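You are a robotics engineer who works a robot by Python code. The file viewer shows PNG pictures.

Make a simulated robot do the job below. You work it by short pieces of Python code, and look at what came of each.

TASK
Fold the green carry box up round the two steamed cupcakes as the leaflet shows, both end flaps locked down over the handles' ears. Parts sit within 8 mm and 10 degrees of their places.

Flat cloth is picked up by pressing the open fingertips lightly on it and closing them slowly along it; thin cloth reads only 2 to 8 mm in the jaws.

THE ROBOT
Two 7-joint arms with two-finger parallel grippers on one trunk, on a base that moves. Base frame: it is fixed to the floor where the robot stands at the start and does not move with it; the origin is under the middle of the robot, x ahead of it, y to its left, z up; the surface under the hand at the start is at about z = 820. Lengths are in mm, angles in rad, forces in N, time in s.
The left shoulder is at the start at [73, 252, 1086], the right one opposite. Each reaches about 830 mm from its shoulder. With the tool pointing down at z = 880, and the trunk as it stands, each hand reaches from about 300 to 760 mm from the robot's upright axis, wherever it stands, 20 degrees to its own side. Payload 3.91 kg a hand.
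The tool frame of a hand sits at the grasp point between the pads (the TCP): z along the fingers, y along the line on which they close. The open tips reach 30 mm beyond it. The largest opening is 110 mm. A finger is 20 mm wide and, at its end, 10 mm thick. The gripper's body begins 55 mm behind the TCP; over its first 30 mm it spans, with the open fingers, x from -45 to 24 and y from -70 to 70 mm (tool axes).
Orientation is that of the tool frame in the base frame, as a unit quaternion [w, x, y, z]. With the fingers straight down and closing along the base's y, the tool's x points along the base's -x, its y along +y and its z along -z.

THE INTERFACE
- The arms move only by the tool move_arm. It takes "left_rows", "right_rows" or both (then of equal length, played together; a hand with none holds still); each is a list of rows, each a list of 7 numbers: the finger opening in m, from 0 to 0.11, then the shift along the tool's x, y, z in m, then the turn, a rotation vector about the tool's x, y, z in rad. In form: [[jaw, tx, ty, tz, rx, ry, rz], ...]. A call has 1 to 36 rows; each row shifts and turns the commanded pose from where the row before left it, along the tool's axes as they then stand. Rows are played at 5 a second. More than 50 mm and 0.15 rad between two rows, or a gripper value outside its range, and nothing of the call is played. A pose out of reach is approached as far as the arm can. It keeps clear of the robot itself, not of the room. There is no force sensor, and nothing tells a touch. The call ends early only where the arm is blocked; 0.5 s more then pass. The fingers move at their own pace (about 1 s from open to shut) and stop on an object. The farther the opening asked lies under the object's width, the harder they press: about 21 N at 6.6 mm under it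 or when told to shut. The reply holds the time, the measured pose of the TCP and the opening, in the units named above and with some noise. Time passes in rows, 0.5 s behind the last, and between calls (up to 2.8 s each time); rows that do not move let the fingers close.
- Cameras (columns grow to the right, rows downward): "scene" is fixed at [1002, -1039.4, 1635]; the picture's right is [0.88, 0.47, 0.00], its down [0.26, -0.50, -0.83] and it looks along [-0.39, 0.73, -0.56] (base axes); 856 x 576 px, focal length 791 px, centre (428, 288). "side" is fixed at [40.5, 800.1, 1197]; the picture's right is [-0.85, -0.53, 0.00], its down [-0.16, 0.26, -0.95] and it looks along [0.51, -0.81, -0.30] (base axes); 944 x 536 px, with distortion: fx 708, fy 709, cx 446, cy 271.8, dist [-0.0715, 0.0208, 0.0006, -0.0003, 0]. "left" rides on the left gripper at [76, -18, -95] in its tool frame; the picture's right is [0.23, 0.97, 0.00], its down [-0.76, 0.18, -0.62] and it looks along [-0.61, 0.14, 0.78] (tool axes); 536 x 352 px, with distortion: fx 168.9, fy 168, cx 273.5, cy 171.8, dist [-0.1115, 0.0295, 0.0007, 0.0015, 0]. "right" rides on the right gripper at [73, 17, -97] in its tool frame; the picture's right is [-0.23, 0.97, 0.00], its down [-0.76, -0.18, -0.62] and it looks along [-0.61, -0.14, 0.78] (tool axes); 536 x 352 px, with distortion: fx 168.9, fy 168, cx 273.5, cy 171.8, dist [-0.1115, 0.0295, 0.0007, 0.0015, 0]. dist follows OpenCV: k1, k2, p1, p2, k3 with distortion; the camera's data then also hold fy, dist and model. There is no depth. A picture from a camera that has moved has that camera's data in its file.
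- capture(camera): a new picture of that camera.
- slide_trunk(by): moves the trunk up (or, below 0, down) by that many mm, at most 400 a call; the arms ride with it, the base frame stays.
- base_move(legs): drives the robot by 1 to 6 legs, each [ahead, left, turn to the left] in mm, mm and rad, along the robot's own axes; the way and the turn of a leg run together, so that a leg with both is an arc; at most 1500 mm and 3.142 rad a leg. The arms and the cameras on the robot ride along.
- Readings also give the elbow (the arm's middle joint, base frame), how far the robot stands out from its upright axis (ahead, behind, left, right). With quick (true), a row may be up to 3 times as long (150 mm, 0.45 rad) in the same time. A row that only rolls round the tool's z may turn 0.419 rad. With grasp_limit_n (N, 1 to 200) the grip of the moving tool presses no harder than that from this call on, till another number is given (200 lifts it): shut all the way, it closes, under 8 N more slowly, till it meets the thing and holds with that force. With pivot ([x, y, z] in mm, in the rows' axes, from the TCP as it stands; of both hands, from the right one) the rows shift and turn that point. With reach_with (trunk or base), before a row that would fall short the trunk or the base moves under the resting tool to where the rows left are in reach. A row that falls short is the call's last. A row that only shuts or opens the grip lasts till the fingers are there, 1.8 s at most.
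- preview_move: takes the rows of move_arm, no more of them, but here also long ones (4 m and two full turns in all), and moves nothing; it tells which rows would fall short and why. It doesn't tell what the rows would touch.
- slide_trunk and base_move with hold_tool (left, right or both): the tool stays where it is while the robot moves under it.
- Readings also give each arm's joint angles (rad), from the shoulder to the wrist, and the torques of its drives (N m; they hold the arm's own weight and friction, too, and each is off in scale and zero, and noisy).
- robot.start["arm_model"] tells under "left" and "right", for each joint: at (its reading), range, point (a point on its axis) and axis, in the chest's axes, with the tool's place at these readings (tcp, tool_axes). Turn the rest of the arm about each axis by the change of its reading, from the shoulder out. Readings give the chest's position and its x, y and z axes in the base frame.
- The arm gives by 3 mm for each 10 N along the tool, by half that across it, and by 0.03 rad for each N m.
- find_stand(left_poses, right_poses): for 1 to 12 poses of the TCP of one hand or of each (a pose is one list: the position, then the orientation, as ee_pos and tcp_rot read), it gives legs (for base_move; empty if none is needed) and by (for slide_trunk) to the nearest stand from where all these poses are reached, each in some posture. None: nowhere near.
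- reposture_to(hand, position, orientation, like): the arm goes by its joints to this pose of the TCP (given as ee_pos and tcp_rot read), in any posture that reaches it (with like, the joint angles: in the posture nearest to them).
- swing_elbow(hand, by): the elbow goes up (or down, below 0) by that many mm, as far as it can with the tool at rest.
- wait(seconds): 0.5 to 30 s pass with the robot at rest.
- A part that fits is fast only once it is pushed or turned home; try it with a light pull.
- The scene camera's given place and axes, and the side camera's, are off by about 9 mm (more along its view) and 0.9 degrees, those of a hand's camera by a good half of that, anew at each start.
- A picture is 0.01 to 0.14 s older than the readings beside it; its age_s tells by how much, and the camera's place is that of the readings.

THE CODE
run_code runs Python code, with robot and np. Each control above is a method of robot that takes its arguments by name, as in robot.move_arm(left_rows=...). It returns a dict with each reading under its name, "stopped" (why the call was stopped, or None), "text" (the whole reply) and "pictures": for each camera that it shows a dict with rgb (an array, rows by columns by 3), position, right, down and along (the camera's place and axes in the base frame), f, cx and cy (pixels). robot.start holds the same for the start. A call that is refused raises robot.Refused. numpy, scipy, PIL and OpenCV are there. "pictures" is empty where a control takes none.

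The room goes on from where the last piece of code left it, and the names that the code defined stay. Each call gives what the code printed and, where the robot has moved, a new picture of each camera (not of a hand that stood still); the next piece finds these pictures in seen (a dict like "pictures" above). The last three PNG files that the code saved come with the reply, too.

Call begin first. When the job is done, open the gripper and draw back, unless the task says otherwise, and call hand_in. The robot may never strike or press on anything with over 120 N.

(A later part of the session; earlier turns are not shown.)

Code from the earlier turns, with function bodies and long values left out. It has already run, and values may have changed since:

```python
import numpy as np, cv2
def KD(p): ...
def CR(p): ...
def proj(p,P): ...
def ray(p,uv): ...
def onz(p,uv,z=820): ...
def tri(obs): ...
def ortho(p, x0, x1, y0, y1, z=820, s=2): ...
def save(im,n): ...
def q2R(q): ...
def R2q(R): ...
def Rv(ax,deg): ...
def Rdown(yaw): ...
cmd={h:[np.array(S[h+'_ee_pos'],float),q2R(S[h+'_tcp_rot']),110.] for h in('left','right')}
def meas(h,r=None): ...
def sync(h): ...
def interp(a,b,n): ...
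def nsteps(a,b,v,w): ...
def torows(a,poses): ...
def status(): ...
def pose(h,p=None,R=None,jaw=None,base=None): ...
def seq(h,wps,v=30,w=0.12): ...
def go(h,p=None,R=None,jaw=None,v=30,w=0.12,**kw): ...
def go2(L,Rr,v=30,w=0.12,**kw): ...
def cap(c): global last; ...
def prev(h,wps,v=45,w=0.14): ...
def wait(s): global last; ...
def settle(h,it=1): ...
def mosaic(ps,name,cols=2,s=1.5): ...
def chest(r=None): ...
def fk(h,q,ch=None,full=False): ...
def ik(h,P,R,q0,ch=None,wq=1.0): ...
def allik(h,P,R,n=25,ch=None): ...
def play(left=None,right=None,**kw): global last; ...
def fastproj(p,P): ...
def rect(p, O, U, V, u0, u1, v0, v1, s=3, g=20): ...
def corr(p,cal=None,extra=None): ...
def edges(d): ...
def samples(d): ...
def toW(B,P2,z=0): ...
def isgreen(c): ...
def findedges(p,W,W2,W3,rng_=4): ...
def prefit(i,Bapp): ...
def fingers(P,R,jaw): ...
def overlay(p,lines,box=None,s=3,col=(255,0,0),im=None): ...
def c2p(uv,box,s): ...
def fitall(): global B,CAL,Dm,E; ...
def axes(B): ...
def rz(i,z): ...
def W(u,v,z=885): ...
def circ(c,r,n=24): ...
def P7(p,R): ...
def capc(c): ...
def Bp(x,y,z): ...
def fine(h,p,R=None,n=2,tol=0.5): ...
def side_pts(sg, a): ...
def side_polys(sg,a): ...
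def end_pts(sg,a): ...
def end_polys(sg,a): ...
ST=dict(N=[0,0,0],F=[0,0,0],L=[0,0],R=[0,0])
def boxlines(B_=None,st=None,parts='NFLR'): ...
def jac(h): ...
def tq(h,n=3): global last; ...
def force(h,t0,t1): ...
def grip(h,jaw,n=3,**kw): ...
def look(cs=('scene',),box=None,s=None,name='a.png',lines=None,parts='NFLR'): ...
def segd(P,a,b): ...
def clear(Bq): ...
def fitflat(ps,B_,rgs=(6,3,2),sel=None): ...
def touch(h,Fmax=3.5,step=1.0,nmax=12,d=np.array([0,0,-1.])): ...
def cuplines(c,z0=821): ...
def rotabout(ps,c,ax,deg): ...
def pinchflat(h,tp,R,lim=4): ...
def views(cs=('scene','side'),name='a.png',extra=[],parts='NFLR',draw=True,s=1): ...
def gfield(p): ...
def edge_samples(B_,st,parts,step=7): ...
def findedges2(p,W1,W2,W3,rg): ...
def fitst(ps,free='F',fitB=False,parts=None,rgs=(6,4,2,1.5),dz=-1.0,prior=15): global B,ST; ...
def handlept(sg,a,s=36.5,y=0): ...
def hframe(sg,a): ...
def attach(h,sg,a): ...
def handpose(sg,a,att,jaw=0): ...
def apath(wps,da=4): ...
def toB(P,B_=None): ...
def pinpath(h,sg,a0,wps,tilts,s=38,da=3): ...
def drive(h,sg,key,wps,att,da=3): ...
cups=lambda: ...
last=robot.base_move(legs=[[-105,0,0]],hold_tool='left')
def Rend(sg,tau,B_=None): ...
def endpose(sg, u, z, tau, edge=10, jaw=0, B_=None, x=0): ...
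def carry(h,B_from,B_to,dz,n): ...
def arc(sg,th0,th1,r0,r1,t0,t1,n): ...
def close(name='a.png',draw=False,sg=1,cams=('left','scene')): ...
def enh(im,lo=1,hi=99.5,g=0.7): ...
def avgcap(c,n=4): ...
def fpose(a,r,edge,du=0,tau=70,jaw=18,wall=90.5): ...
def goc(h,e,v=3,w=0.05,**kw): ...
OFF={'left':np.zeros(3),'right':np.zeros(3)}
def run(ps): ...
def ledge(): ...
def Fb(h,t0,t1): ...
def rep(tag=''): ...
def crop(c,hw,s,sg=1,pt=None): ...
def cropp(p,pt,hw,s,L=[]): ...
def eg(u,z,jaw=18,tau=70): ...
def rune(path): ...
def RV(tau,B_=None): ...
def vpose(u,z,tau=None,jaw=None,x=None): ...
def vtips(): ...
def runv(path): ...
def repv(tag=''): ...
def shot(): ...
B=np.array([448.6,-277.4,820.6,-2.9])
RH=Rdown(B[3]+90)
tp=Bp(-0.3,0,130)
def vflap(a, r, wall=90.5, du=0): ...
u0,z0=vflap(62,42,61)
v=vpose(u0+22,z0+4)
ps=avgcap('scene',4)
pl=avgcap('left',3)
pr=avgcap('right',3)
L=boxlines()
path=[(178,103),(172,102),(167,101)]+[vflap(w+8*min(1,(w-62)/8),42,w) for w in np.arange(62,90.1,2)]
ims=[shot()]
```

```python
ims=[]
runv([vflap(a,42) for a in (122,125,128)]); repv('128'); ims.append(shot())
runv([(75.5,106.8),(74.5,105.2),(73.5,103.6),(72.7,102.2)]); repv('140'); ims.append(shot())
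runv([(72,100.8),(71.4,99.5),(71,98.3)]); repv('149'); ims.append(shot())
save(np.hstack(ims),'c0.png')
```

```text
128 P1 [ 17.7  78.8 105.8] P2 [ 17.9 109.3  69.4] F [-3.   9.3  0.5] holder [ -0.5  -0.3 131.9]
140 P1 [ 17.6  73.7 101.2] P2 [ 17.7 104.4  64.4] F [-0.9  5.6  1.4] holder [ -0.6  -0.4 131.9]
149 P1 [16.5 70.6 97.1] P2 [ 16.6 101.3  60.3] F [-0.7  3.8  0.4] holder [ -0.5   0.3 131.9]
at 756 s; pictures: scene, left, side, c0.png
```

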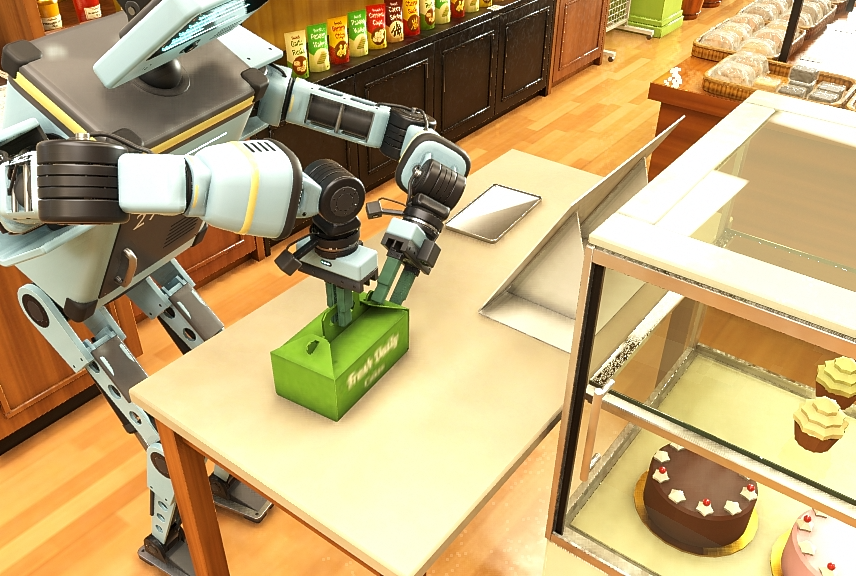

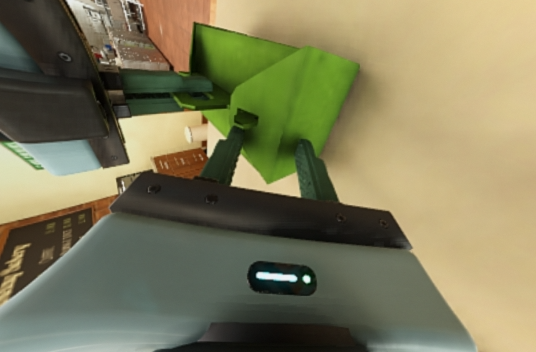

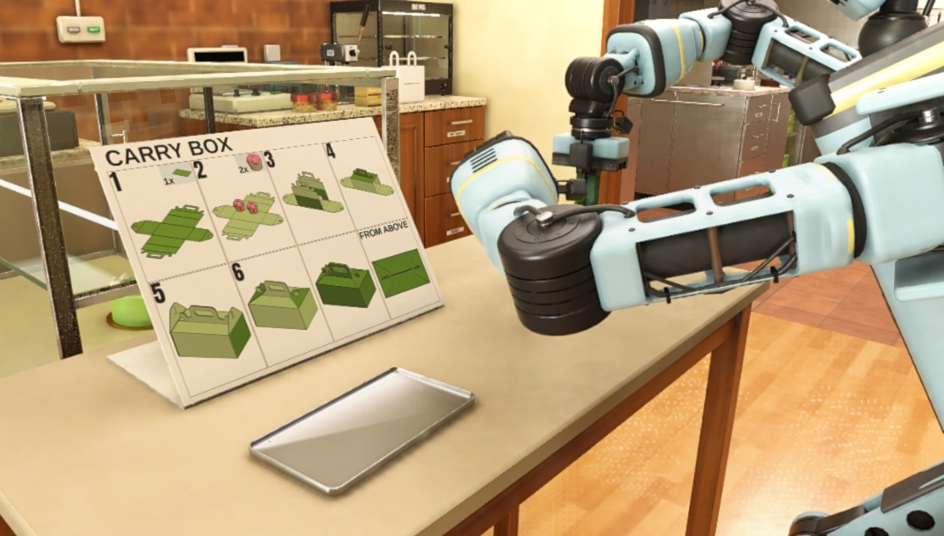

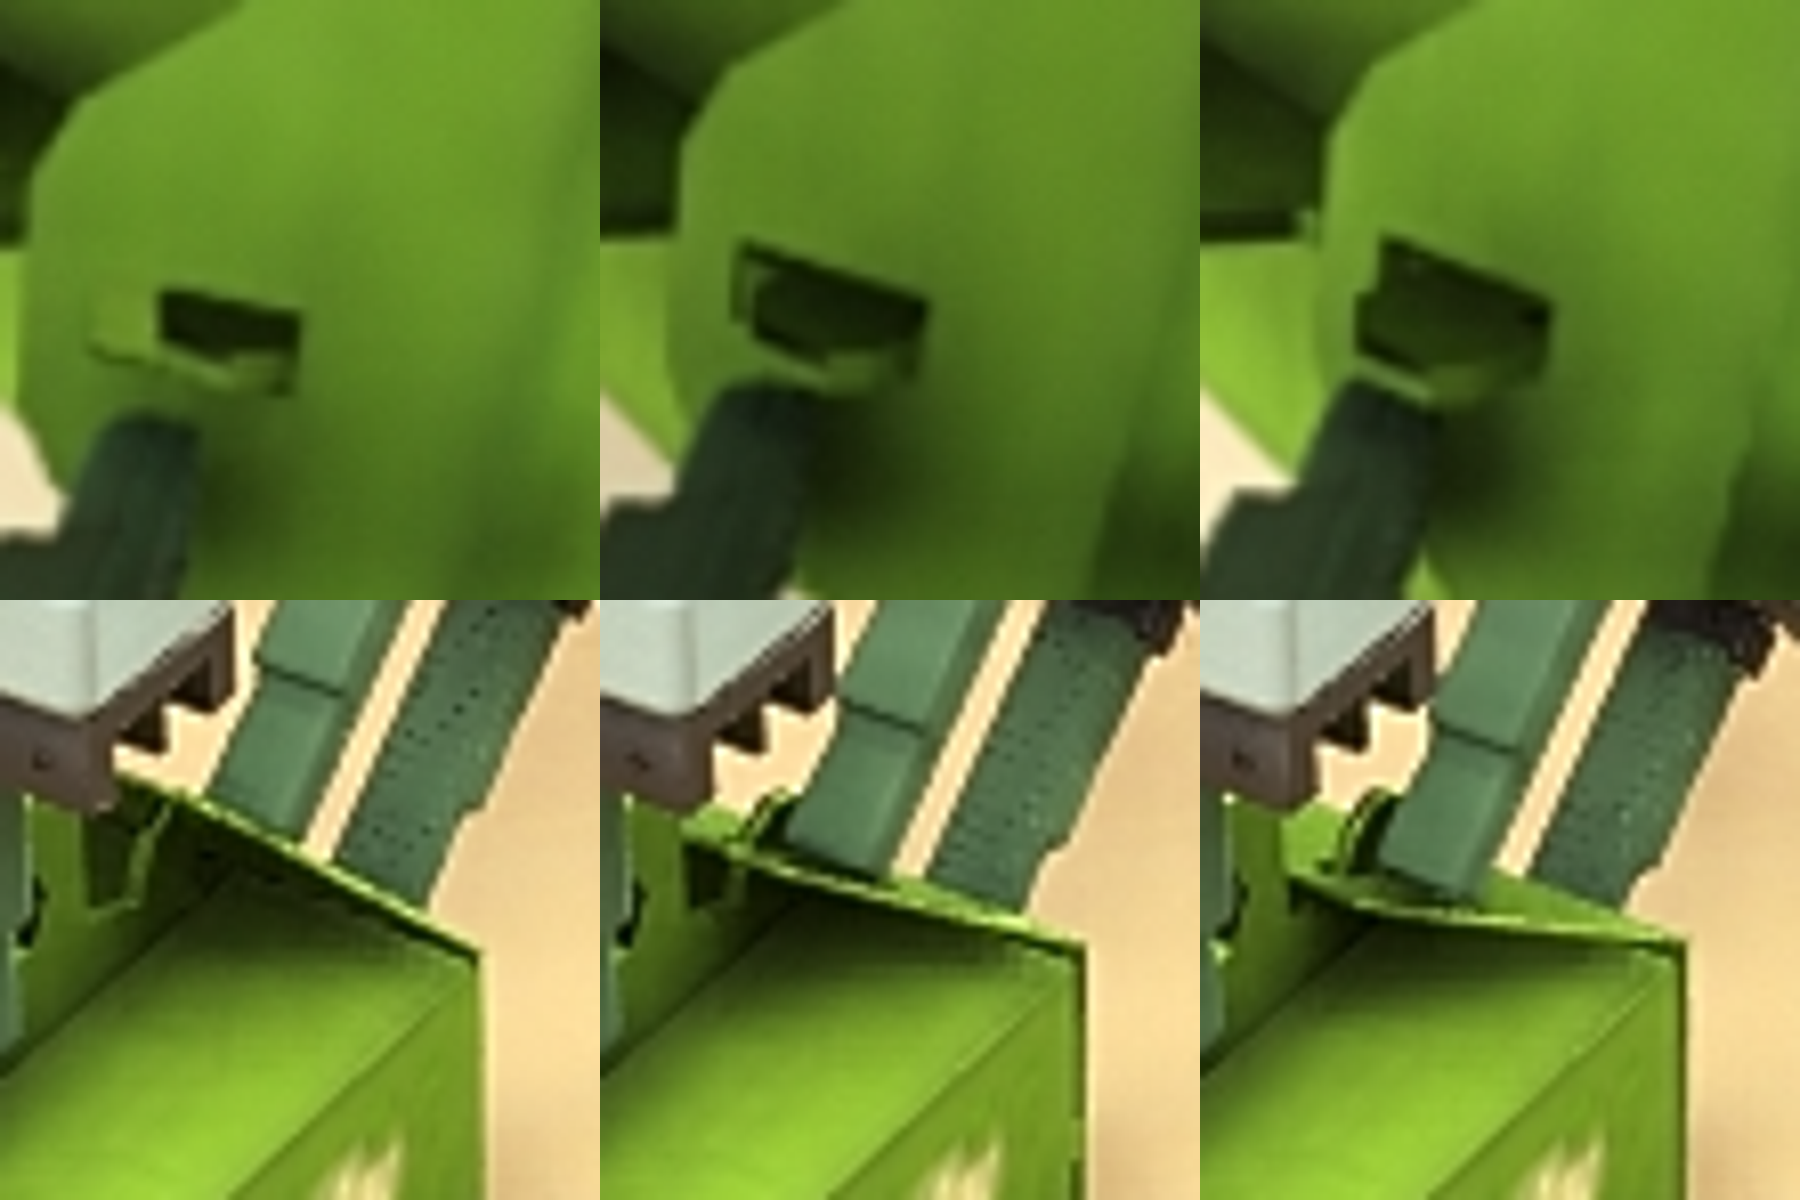

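```python
ims=[]
runv([(70.7,97),(70.3,96),(70,95.2)]); repv('a'); ims.append(shot())
runv([(69,95),(68,95),(67,95),(66,95.1)]); repv('b'); ims.append(shot())
runv([(65,95.2),(64,95.4),(63.3,95.5)]); repv('c'); ims.append(shot())
save(np.hstack(ims),'c0.png')
```

```text
a P1 [17.  69.8 93.5] P2 [ 17.2 100.7  56.2] F [-1.3  2.3  2.1] holder [ -0.5   0.3 129.5]
b P1 [18.1 68.  94.9] P2 [18.3 98.7 58. ] F [-3.5  7.7  2.7] holder [ -0.4  -0.2 129.5]
c P1 [17.9 66.9 94.8] P2 [18.1 98.3 57.6] F [-4.1 12.   3. ] holder [ -0.5  -0.4 129. ]
at 761 s; pictures: scene, left, side, c0.png
```

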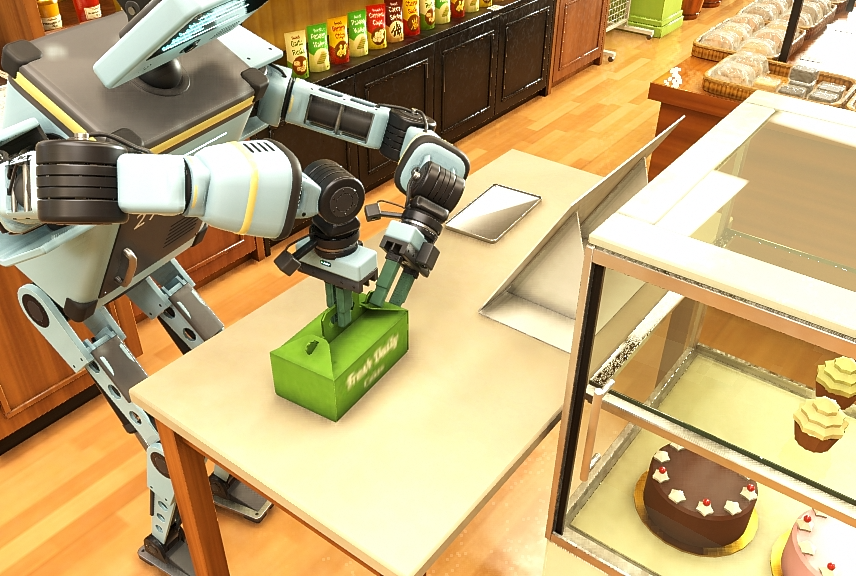

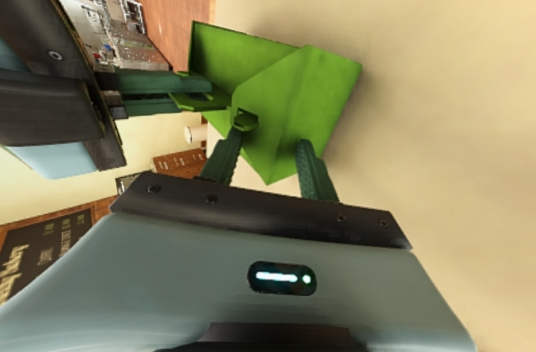

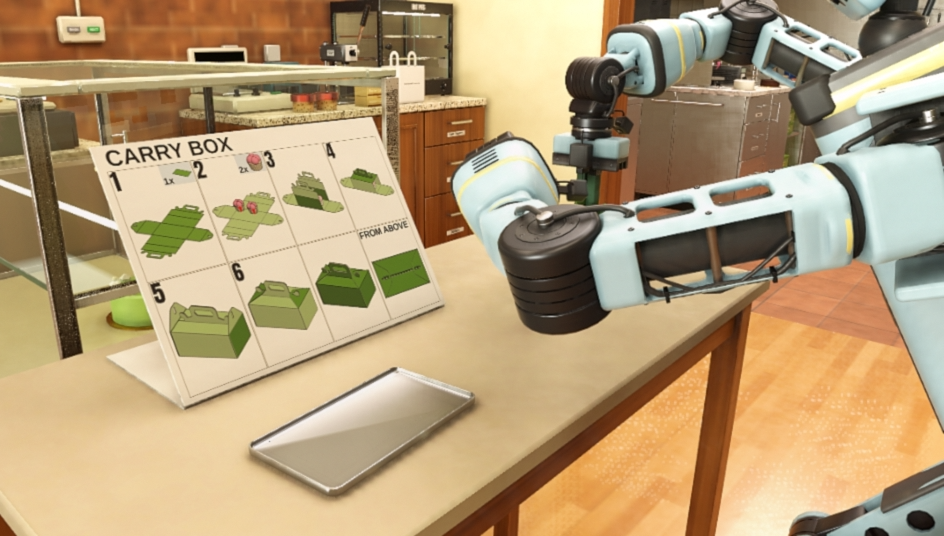

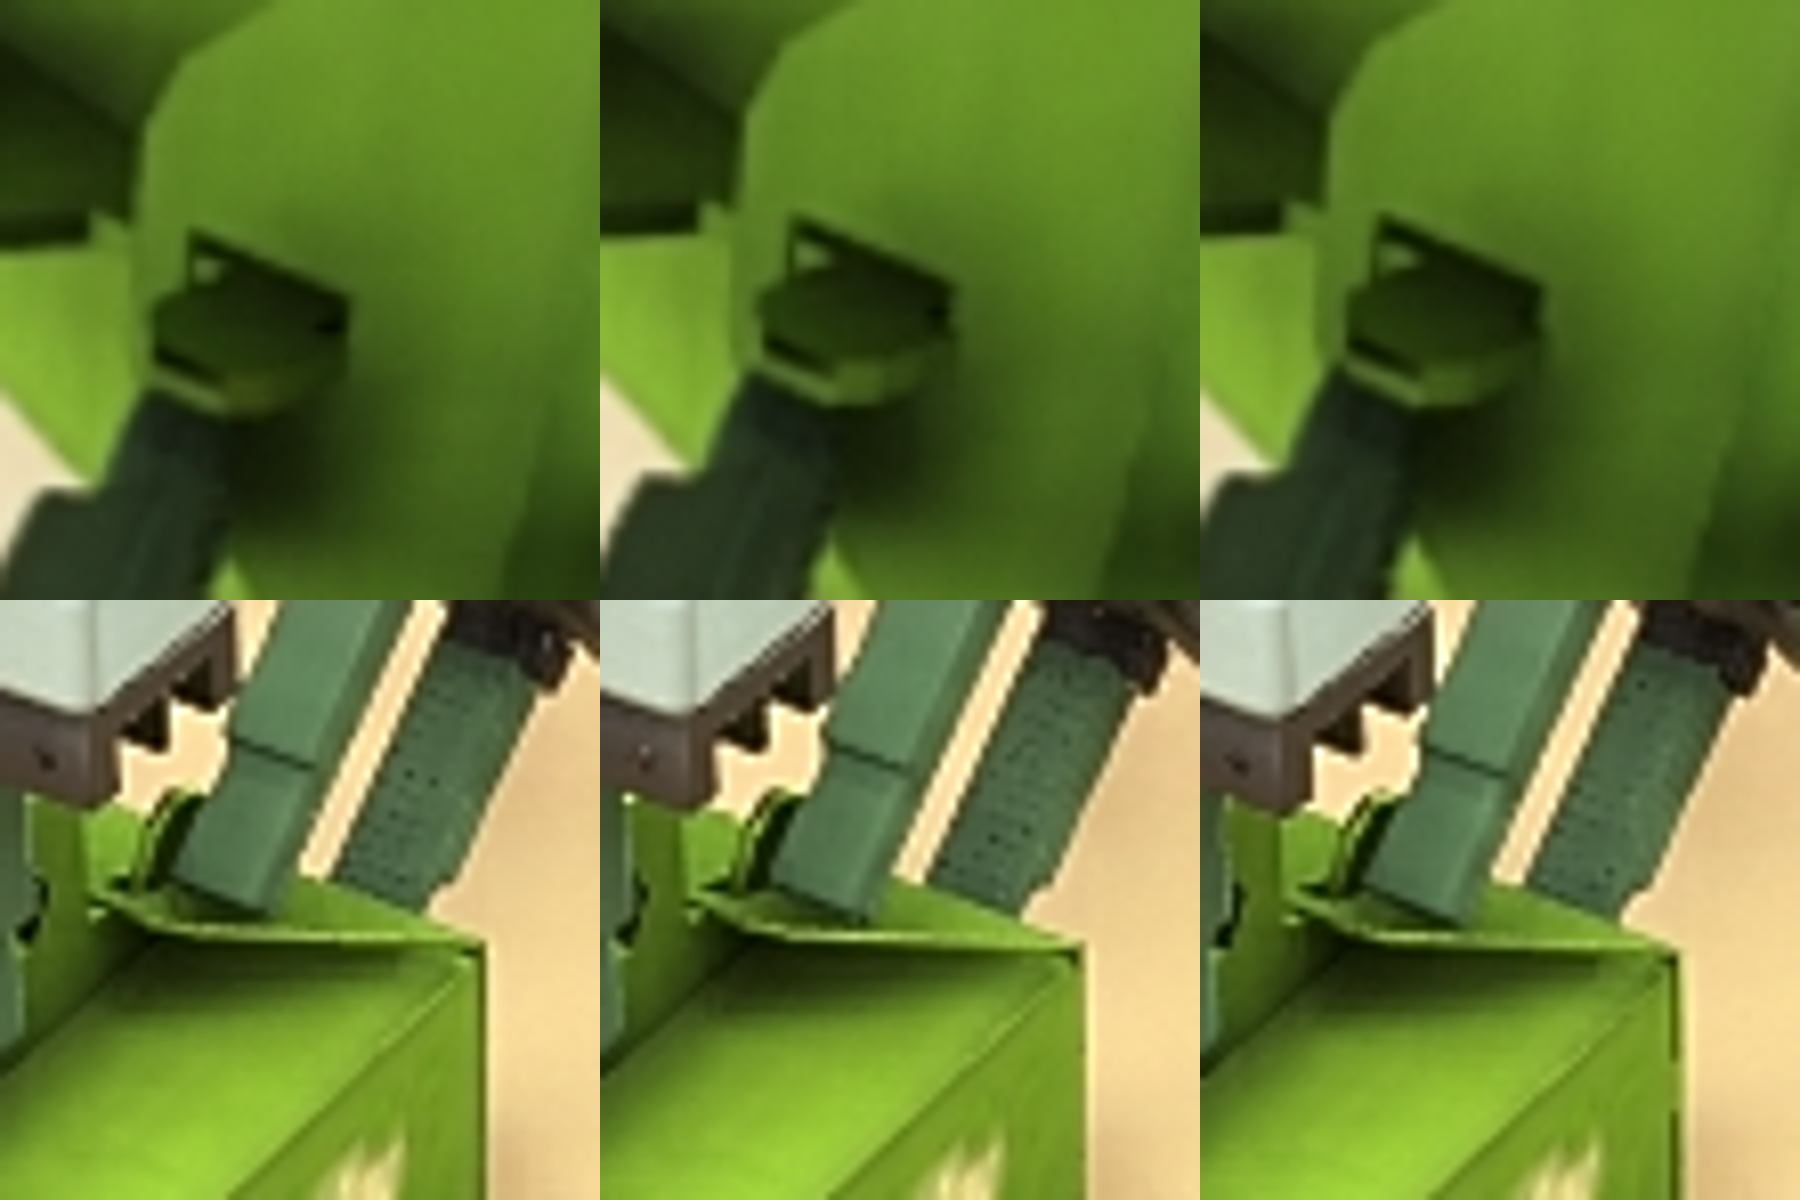

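```python
ims=[]
runv([(64.5,95.6),(65.5,96),(66,97.5),(66.2,99.5),(66.2,101.5),(66.2,103.5)]); repv('a'); ims.append(shot())
runv([(67,105),(68.5,106),(70,107.5),(72,109)]); repv('b'); ims.append(shot())
runv([(74.5,112),(78,116)]); wait(2); repv('c'); ims.append(shot())
save(np.hstack(ims),'c0.png')
```

```text
a P1 [ 18.8  67.1 100.1] P2 [19.  98.7 62.9] F [-2.9  6.  -2.1] holder [ -0.5   1.3 129.9]
b P1 [ 19.1  72.5 107.9] P2 [ 19.3 103.5  71. ] F [-3.   4.8  0.4] holder [ -0.5   1.8 129.8]
c P1 [ 17.   77.4 113.7] P2 [ 17.2 108.4  76.8] F [-2.   2.5 -0.6] holder [ -0.6   1.8 129.8]
at 770 s; pictures: scene, left, side, c0.png
```

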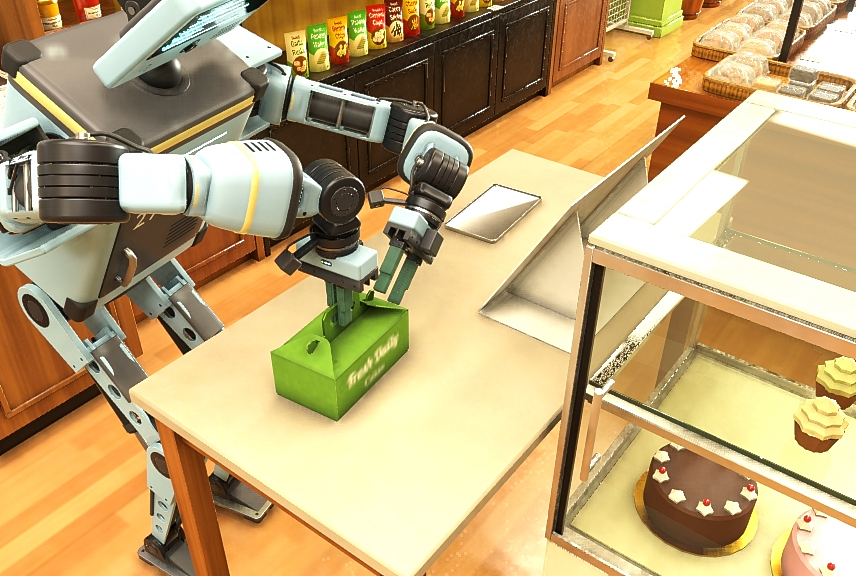

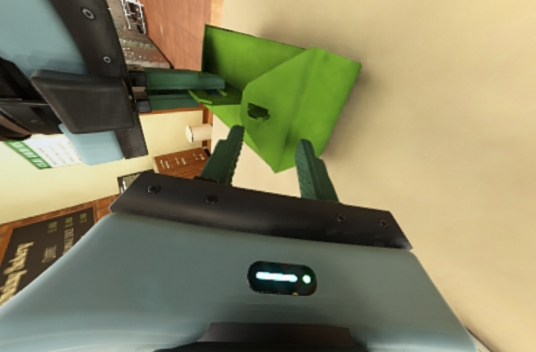

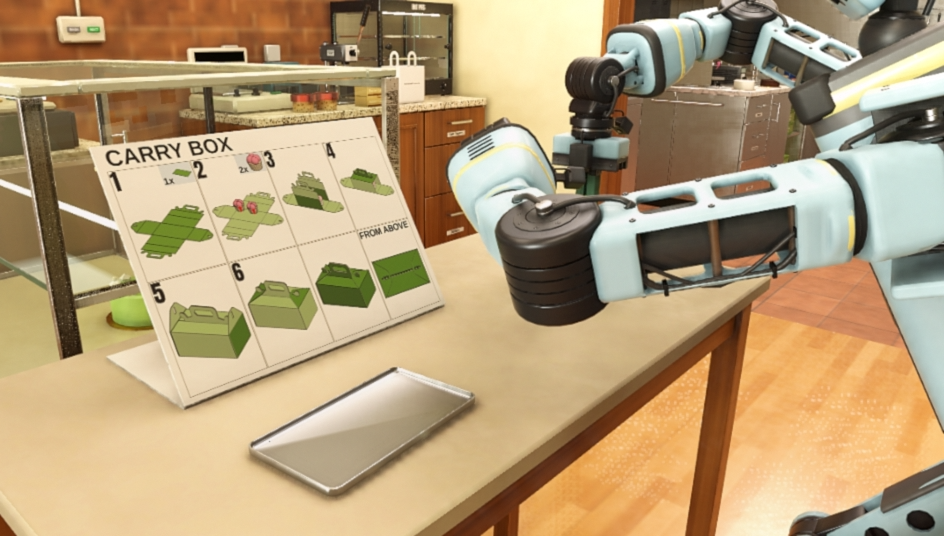

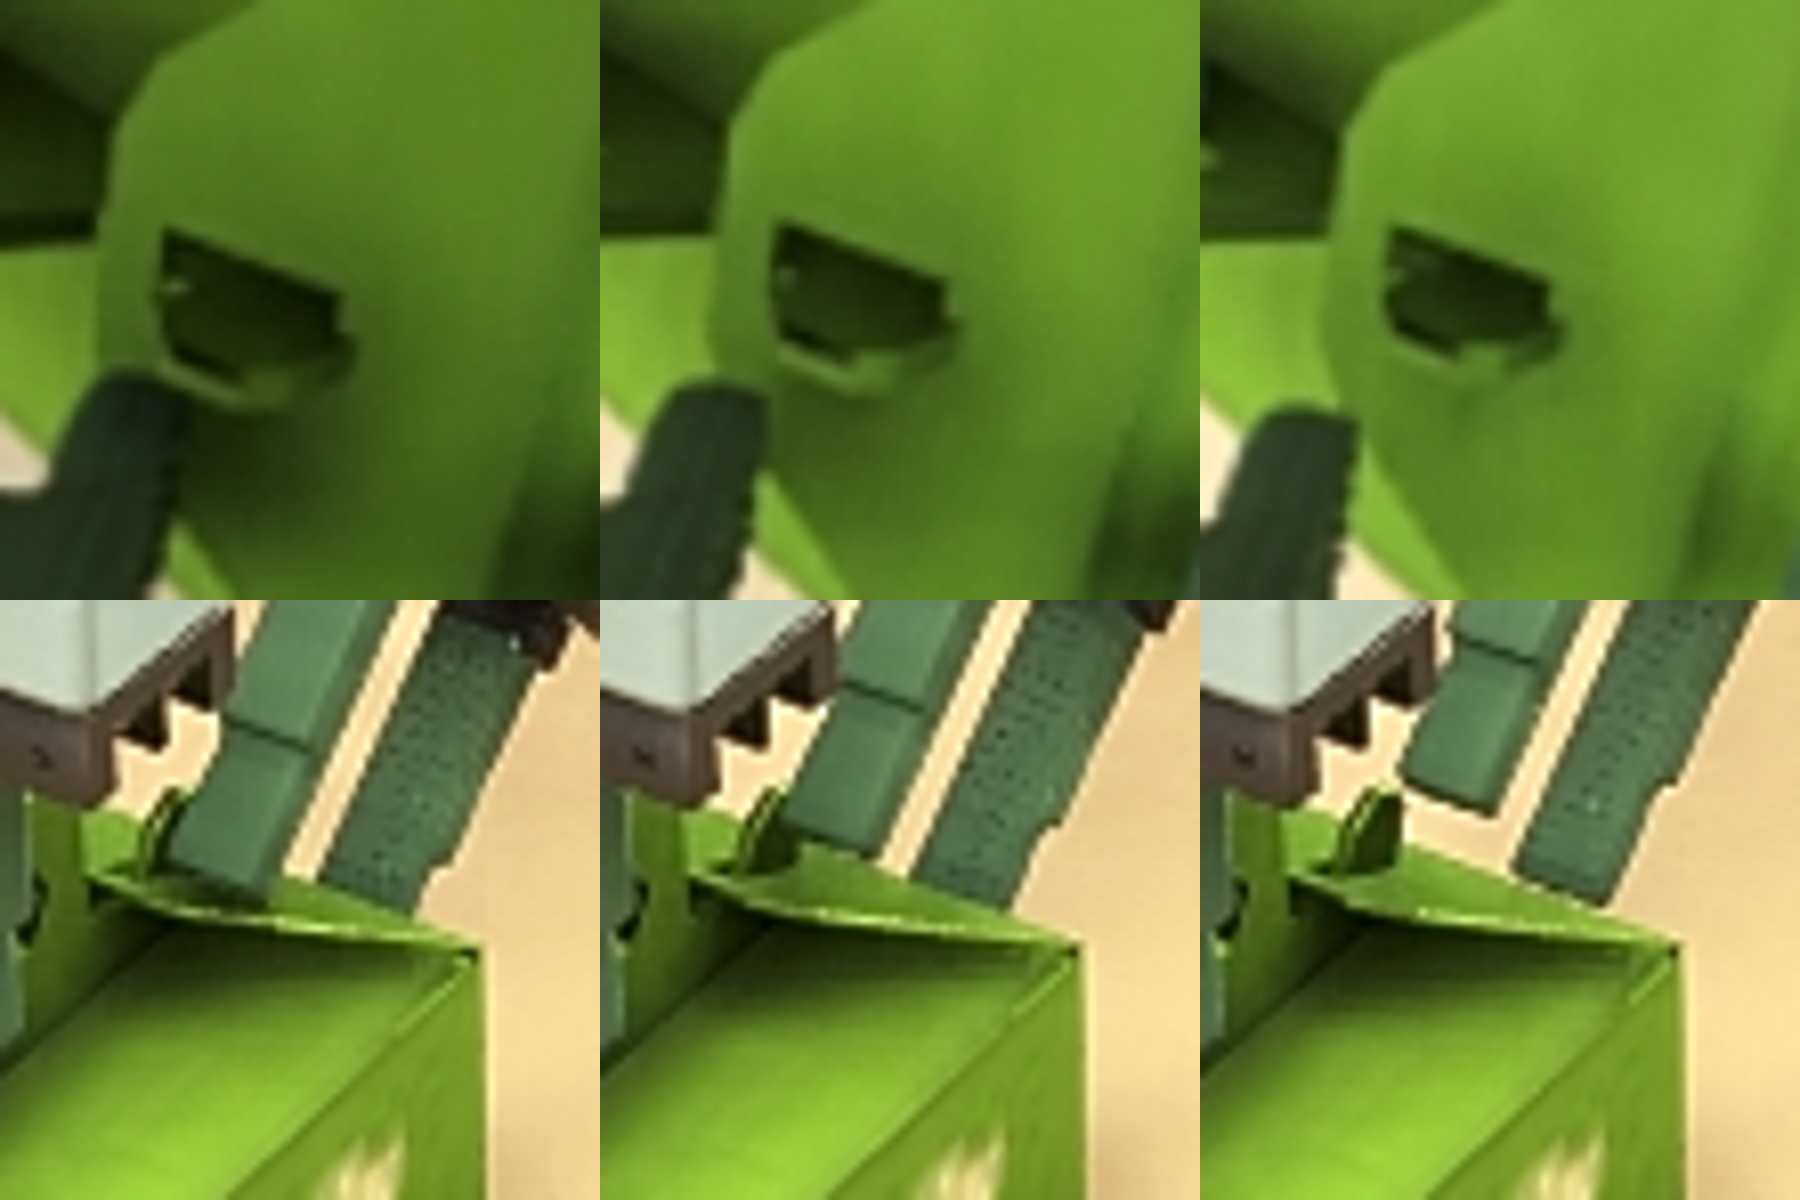

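```python
v=vpose(110,145); go('left',v[0],v[1],v=10)
v=vpose(230,200,x=-40); go('left',v[0],v[1],v=20)
ST['L']=[89.5,155]
B0=np.array([548.8,-261.7,820.6,-32.5])
print([np.round(j['range'],2).tolist() for j in (robot.start['arm_model']['right']['joints'] if 'joints' in robot.start['arm_model']['right'] else [])] or robot.start['arm_model']['right'])
def carry_poses(h,B_from,B_to,dz,n):
    c=[cmd[h][0].copy(),cmd[h][1].copy()]; out=[]
    for k in range(1,n+1):
        t=(1-np.cos(np.pi*k/n))/2; b=B_from+(B_to-B_from)*t; Rz=Rv([0,0,1],b[3]-B_from[3])
        out.append([b[:3]+Rz@(c[0]-B_from[:3])+[0,0,dz*t],Rz@c[1],cmd[h][2]])
    return out
print(robot.preview_move(right_rows=torows(cmd['right'],carry_poses('right',B,B0,0,30)))['text'])
status()
```

```text
{'at': [2.3911, 0.52639, -1.22313, 1.87448, -1.16413, 1.94534, -1.66906], 'range': [[-1.15192, 2.96706], [-0.40143, 2.56563], [-2.56563, 2.56563], [0.03491, 2.51327], [-2.86234, 2.86234], [-2.00713, 2.00713], [-3.00197, 3.00197]], 'point': [[20.0, -182.0, 0.0], [20.0, -252.0, 0.0], [78.9, -302.2, 63.1], [218.4, -394.8, 227.8], [225.5, -310.9, 286.7], [203.2, -117.5, 362.3], [231.3, -117.5, 315.1]], 'axis': [[0.0, -1.0, 0.0], [0.7313, 0.0, -0.682], [0.5897, -0.5025, 0.6323], [-0.8043, -0.2945, 0.516], [-0.1066, 0.9259, 0.3623], [-0.855, 0.1006, -0.5088], [0.5114, 0.0001, -0.8593]], 'slides': [False, False, False, False, False, False, False], 'tcp': [300.4, -117.5, 199.1], 'tool_axes': [[-0.8593, 0.0024, -0.5114], [0.0021, 1.0, 0.0013], [0.5114, 0.0001, -0.8593]]}
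every row is in reach
left pos [ 421.5   -7.8 1020.5] err [-1.1 -0.1 -1. ] rot err [ 0.1  0.1 -0.1] jaw 48.2 q [1.82, 0.92, -1.03, 1.81, -1.05, 1.28, -2.36] elbow [209.1, 330.2, 1041.9]
right pos [ 447.1 -276.7  949.9] err [-0.7  0.6 -1.3] rot err [-0.2 -0.2 -0.1] jaw 3.0 q [2.58, 0.38, -2.08, 1.65, -1.13, 1.25, 2.7] elbow [282.1, -522.1, 1221.5]
t 773.0 trunk [-352.0, 162.0] base [-76.7, -168.3, -0.001]
at 773 s; pictures: scene, left, side
```

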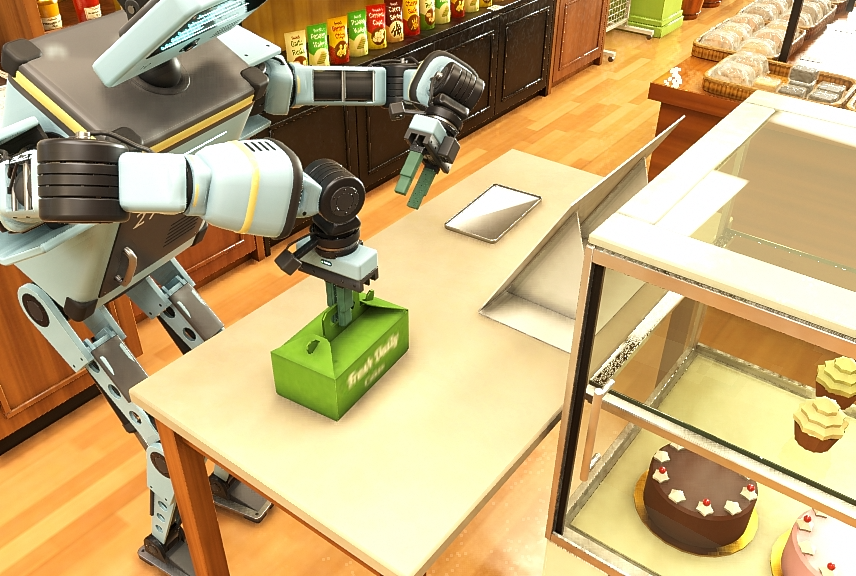

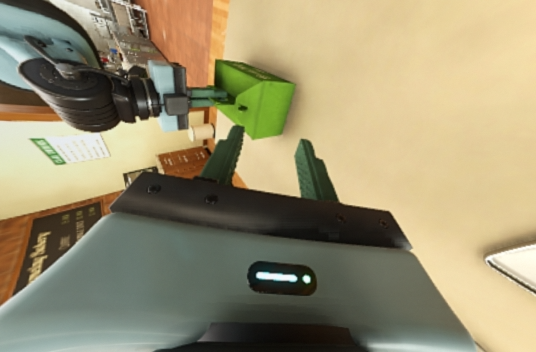

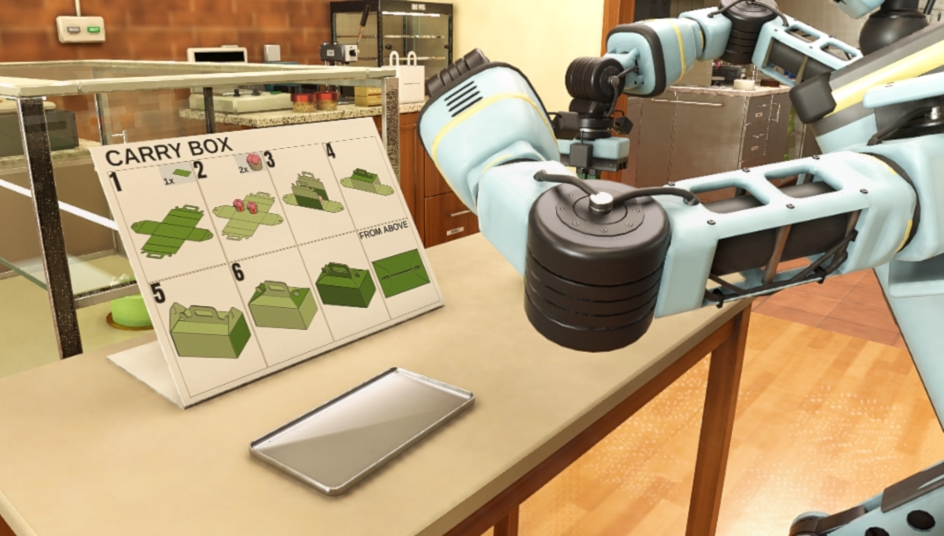

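```python
B1=np.array([547,-262,820.6,-27.]); Bm=(B+B1)/2; Bn=B.copy()
ok=carry('right',Bn,Bm,0,22); wait(0.5); status()
e=meas('right')[0]-cmd['right'][0]
if ok and np.abs(e).max()<3.5:
    ok=carry('right',Bm,B1,0,22); wait(0.5); B=B1.copy()
else: B=Bm.copy()
ex,ey=axes(B); status()
ps=avgcap('scene',4); pr=avgcap('right',3)
save(np.hstack([cropp(ps,Bp(0,0,70),110,4),cropp(pr,Bp(0,-60,90),110,4)]),'c0.png')
```

```text
left pos [ 421.9   -8.3 1020.3] err [-0.7 -0.6 -1.2] rot err [ 0.1  0.2 -0.2] jaw 48.2 q [1.82, 0.92, -1.03, 1.81, -1.05, 1.28, -2.36] elbow [209.1, 330.2, 1041.9]
right pos [ 497.8 -269.3  950.7] err [ 0.4  0.  -0.5] rot err [-0.2  0.   0.2] jaw 3.0 q [2.52, 0.29, -2.08, 1.39, -1.09, 1.3, 2.76] elbow [296.4, -495.2, 1211.9]
t 778.2 trunk [-352.0, 162.0] base [-76.6, -168.4, -0.001]
left pos [ 421.9   -8.3 1020.3] err [-0.7 -0.6 -1.2] rot err [ 0.1  0.2 -0.2] jaw 48.2 q [1.82, 0.92, -1.03, 1.81, -1.05, 1.28, -2.36] elbow [209.1, 330.2, 1041.9]
right pos [ 547.1 -260.5  949.9] err [ 0.2  0.9 -1.3] rot err [-0.2  0.1  0.4] jaw 3.0 q [2.45, 0.17, -2.08, 1.09, -1.05, 1.36, 2.8] elbow [310.8, -453.0, 1188.4]
t 783.1 trunk [-352.0, 162.0] base [-76.6, -168.4, -0.001]
at 783 s; pictures: scene, right, side, c0.png
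```

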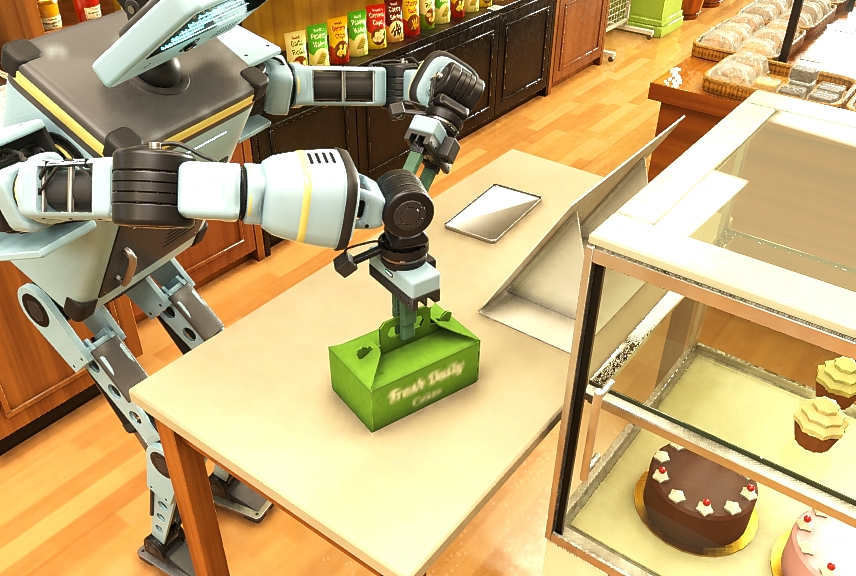

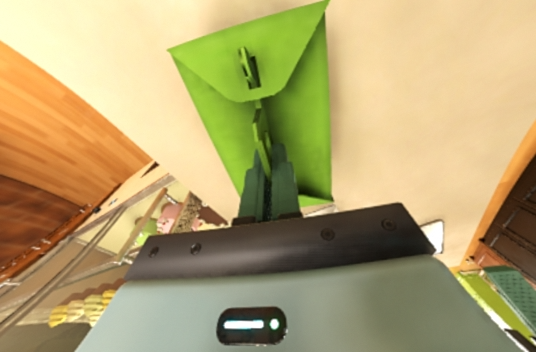

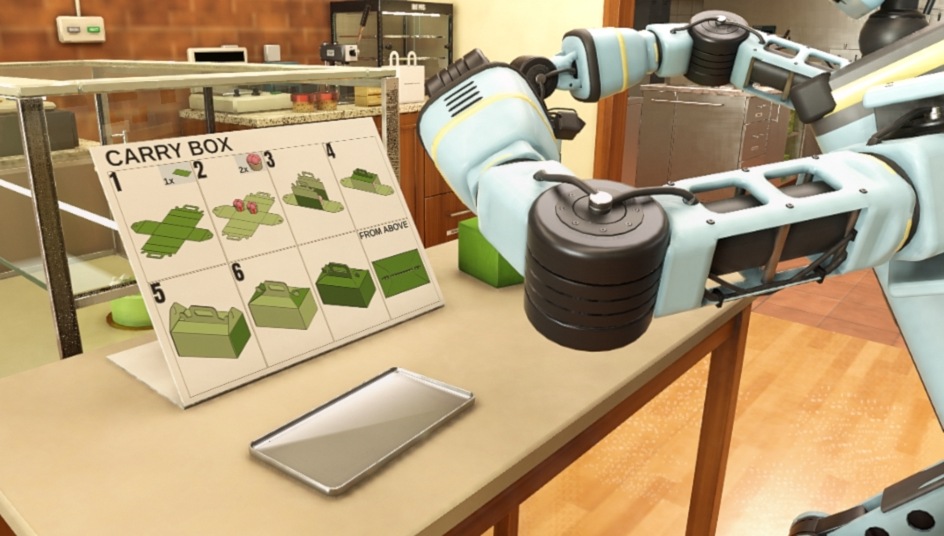

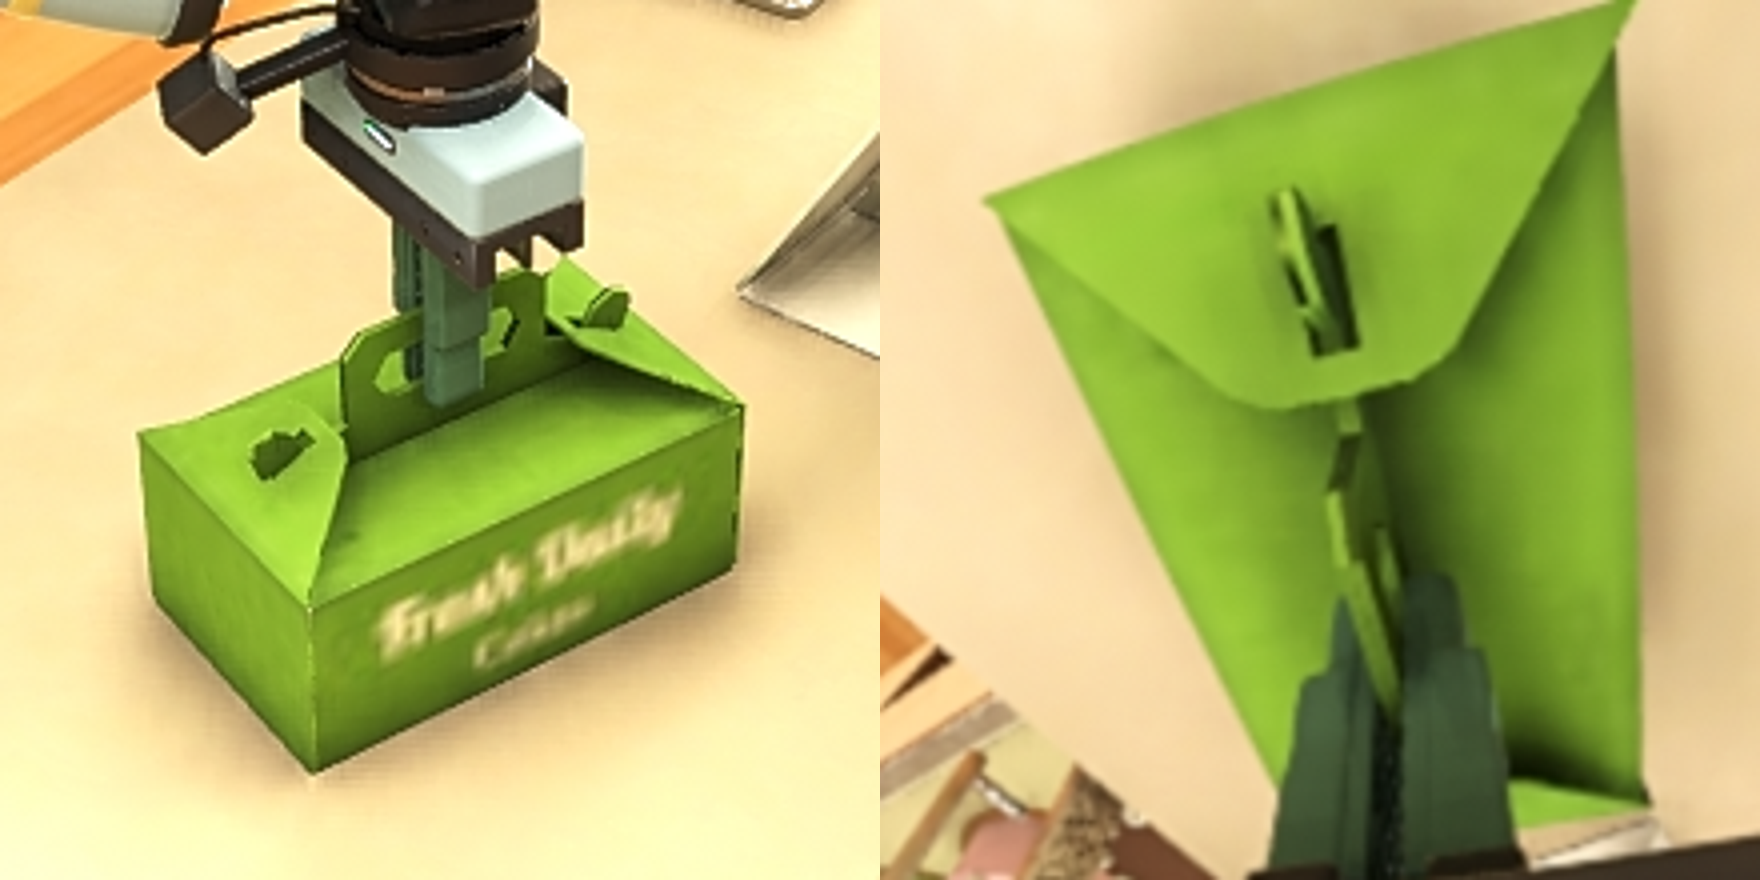

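```python
cH3=cmd['right'][0].copy(); RH3=cmd['right'][1].copy()
grip('right',8,3,grasp_limit_n=200); grip('right',30,3); wait(0.5)
go('right',cH3+[0,0,72],v=8); wait(1); shotsF=[avgcap('right',3)]
go('right',None,Rv([0,0,1],90)@RH3,w=0.14); wait(0.5); shotsF.append(avgcap('right',3))
go('right',None,Rv([0,0,1],180)@RH3,w=0.14); wait(0.5); shotsF.append(avgcap('right',3))
ps=avgcap('scene',6)
ST.update(N=[90,180,90],F=[90,180,90],L=[89.5,155],R=[89.5,155])
fitst([ps]+shotsF,'LR',True,rgs=(3,2,1.5)); ex,ey=axes(B)
L=boxlines()
save(np.vstack([np.hstack([cropp(ps,Bp(0,0,65),90,5),cropp(ps,Bp(0,0,65),90,5,L)]),np.hstack([cropp(p,Bp(0,0,80),100,3) for p in shotsF])]),'c0.png'); status()
```

```text
B [ 546.7 -259.8  820.6  -26.3] {'N': [90, 180, 90], 'F': [90, 180, 90], 'L': [90.1, 157.2], 'R': [89.6, 148.4]} n [101, 35, 44, 9] med 0.28
left pos [ 422.    -8.2 1020.3] err [-0.6 -0.5 -1.2] rot err [ 0.1  0.2 -0.2] jaw 48.2 q [1.82, 0.92, -1.03, 1.81, -1.05, 1.28, -2.36] elbow [210.6, 330.3, 1045.1]
right pos [ 546.9 -260.  1022.7] err [-0.   1.4 -0.5] rot err [ 0.1 -0.   0.4] jaw 29.7 q [2.4, 0.2, -1.74, 1.01, -1.27, 1.64, -0.31] elbow [314.0, -461.5, 1185.5]
t 795.4 trunk [-352.0, 162.0] base [-76.6, -168.4, -0.001]
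at 795 s; pictures: scene, right, side, c0.png
```

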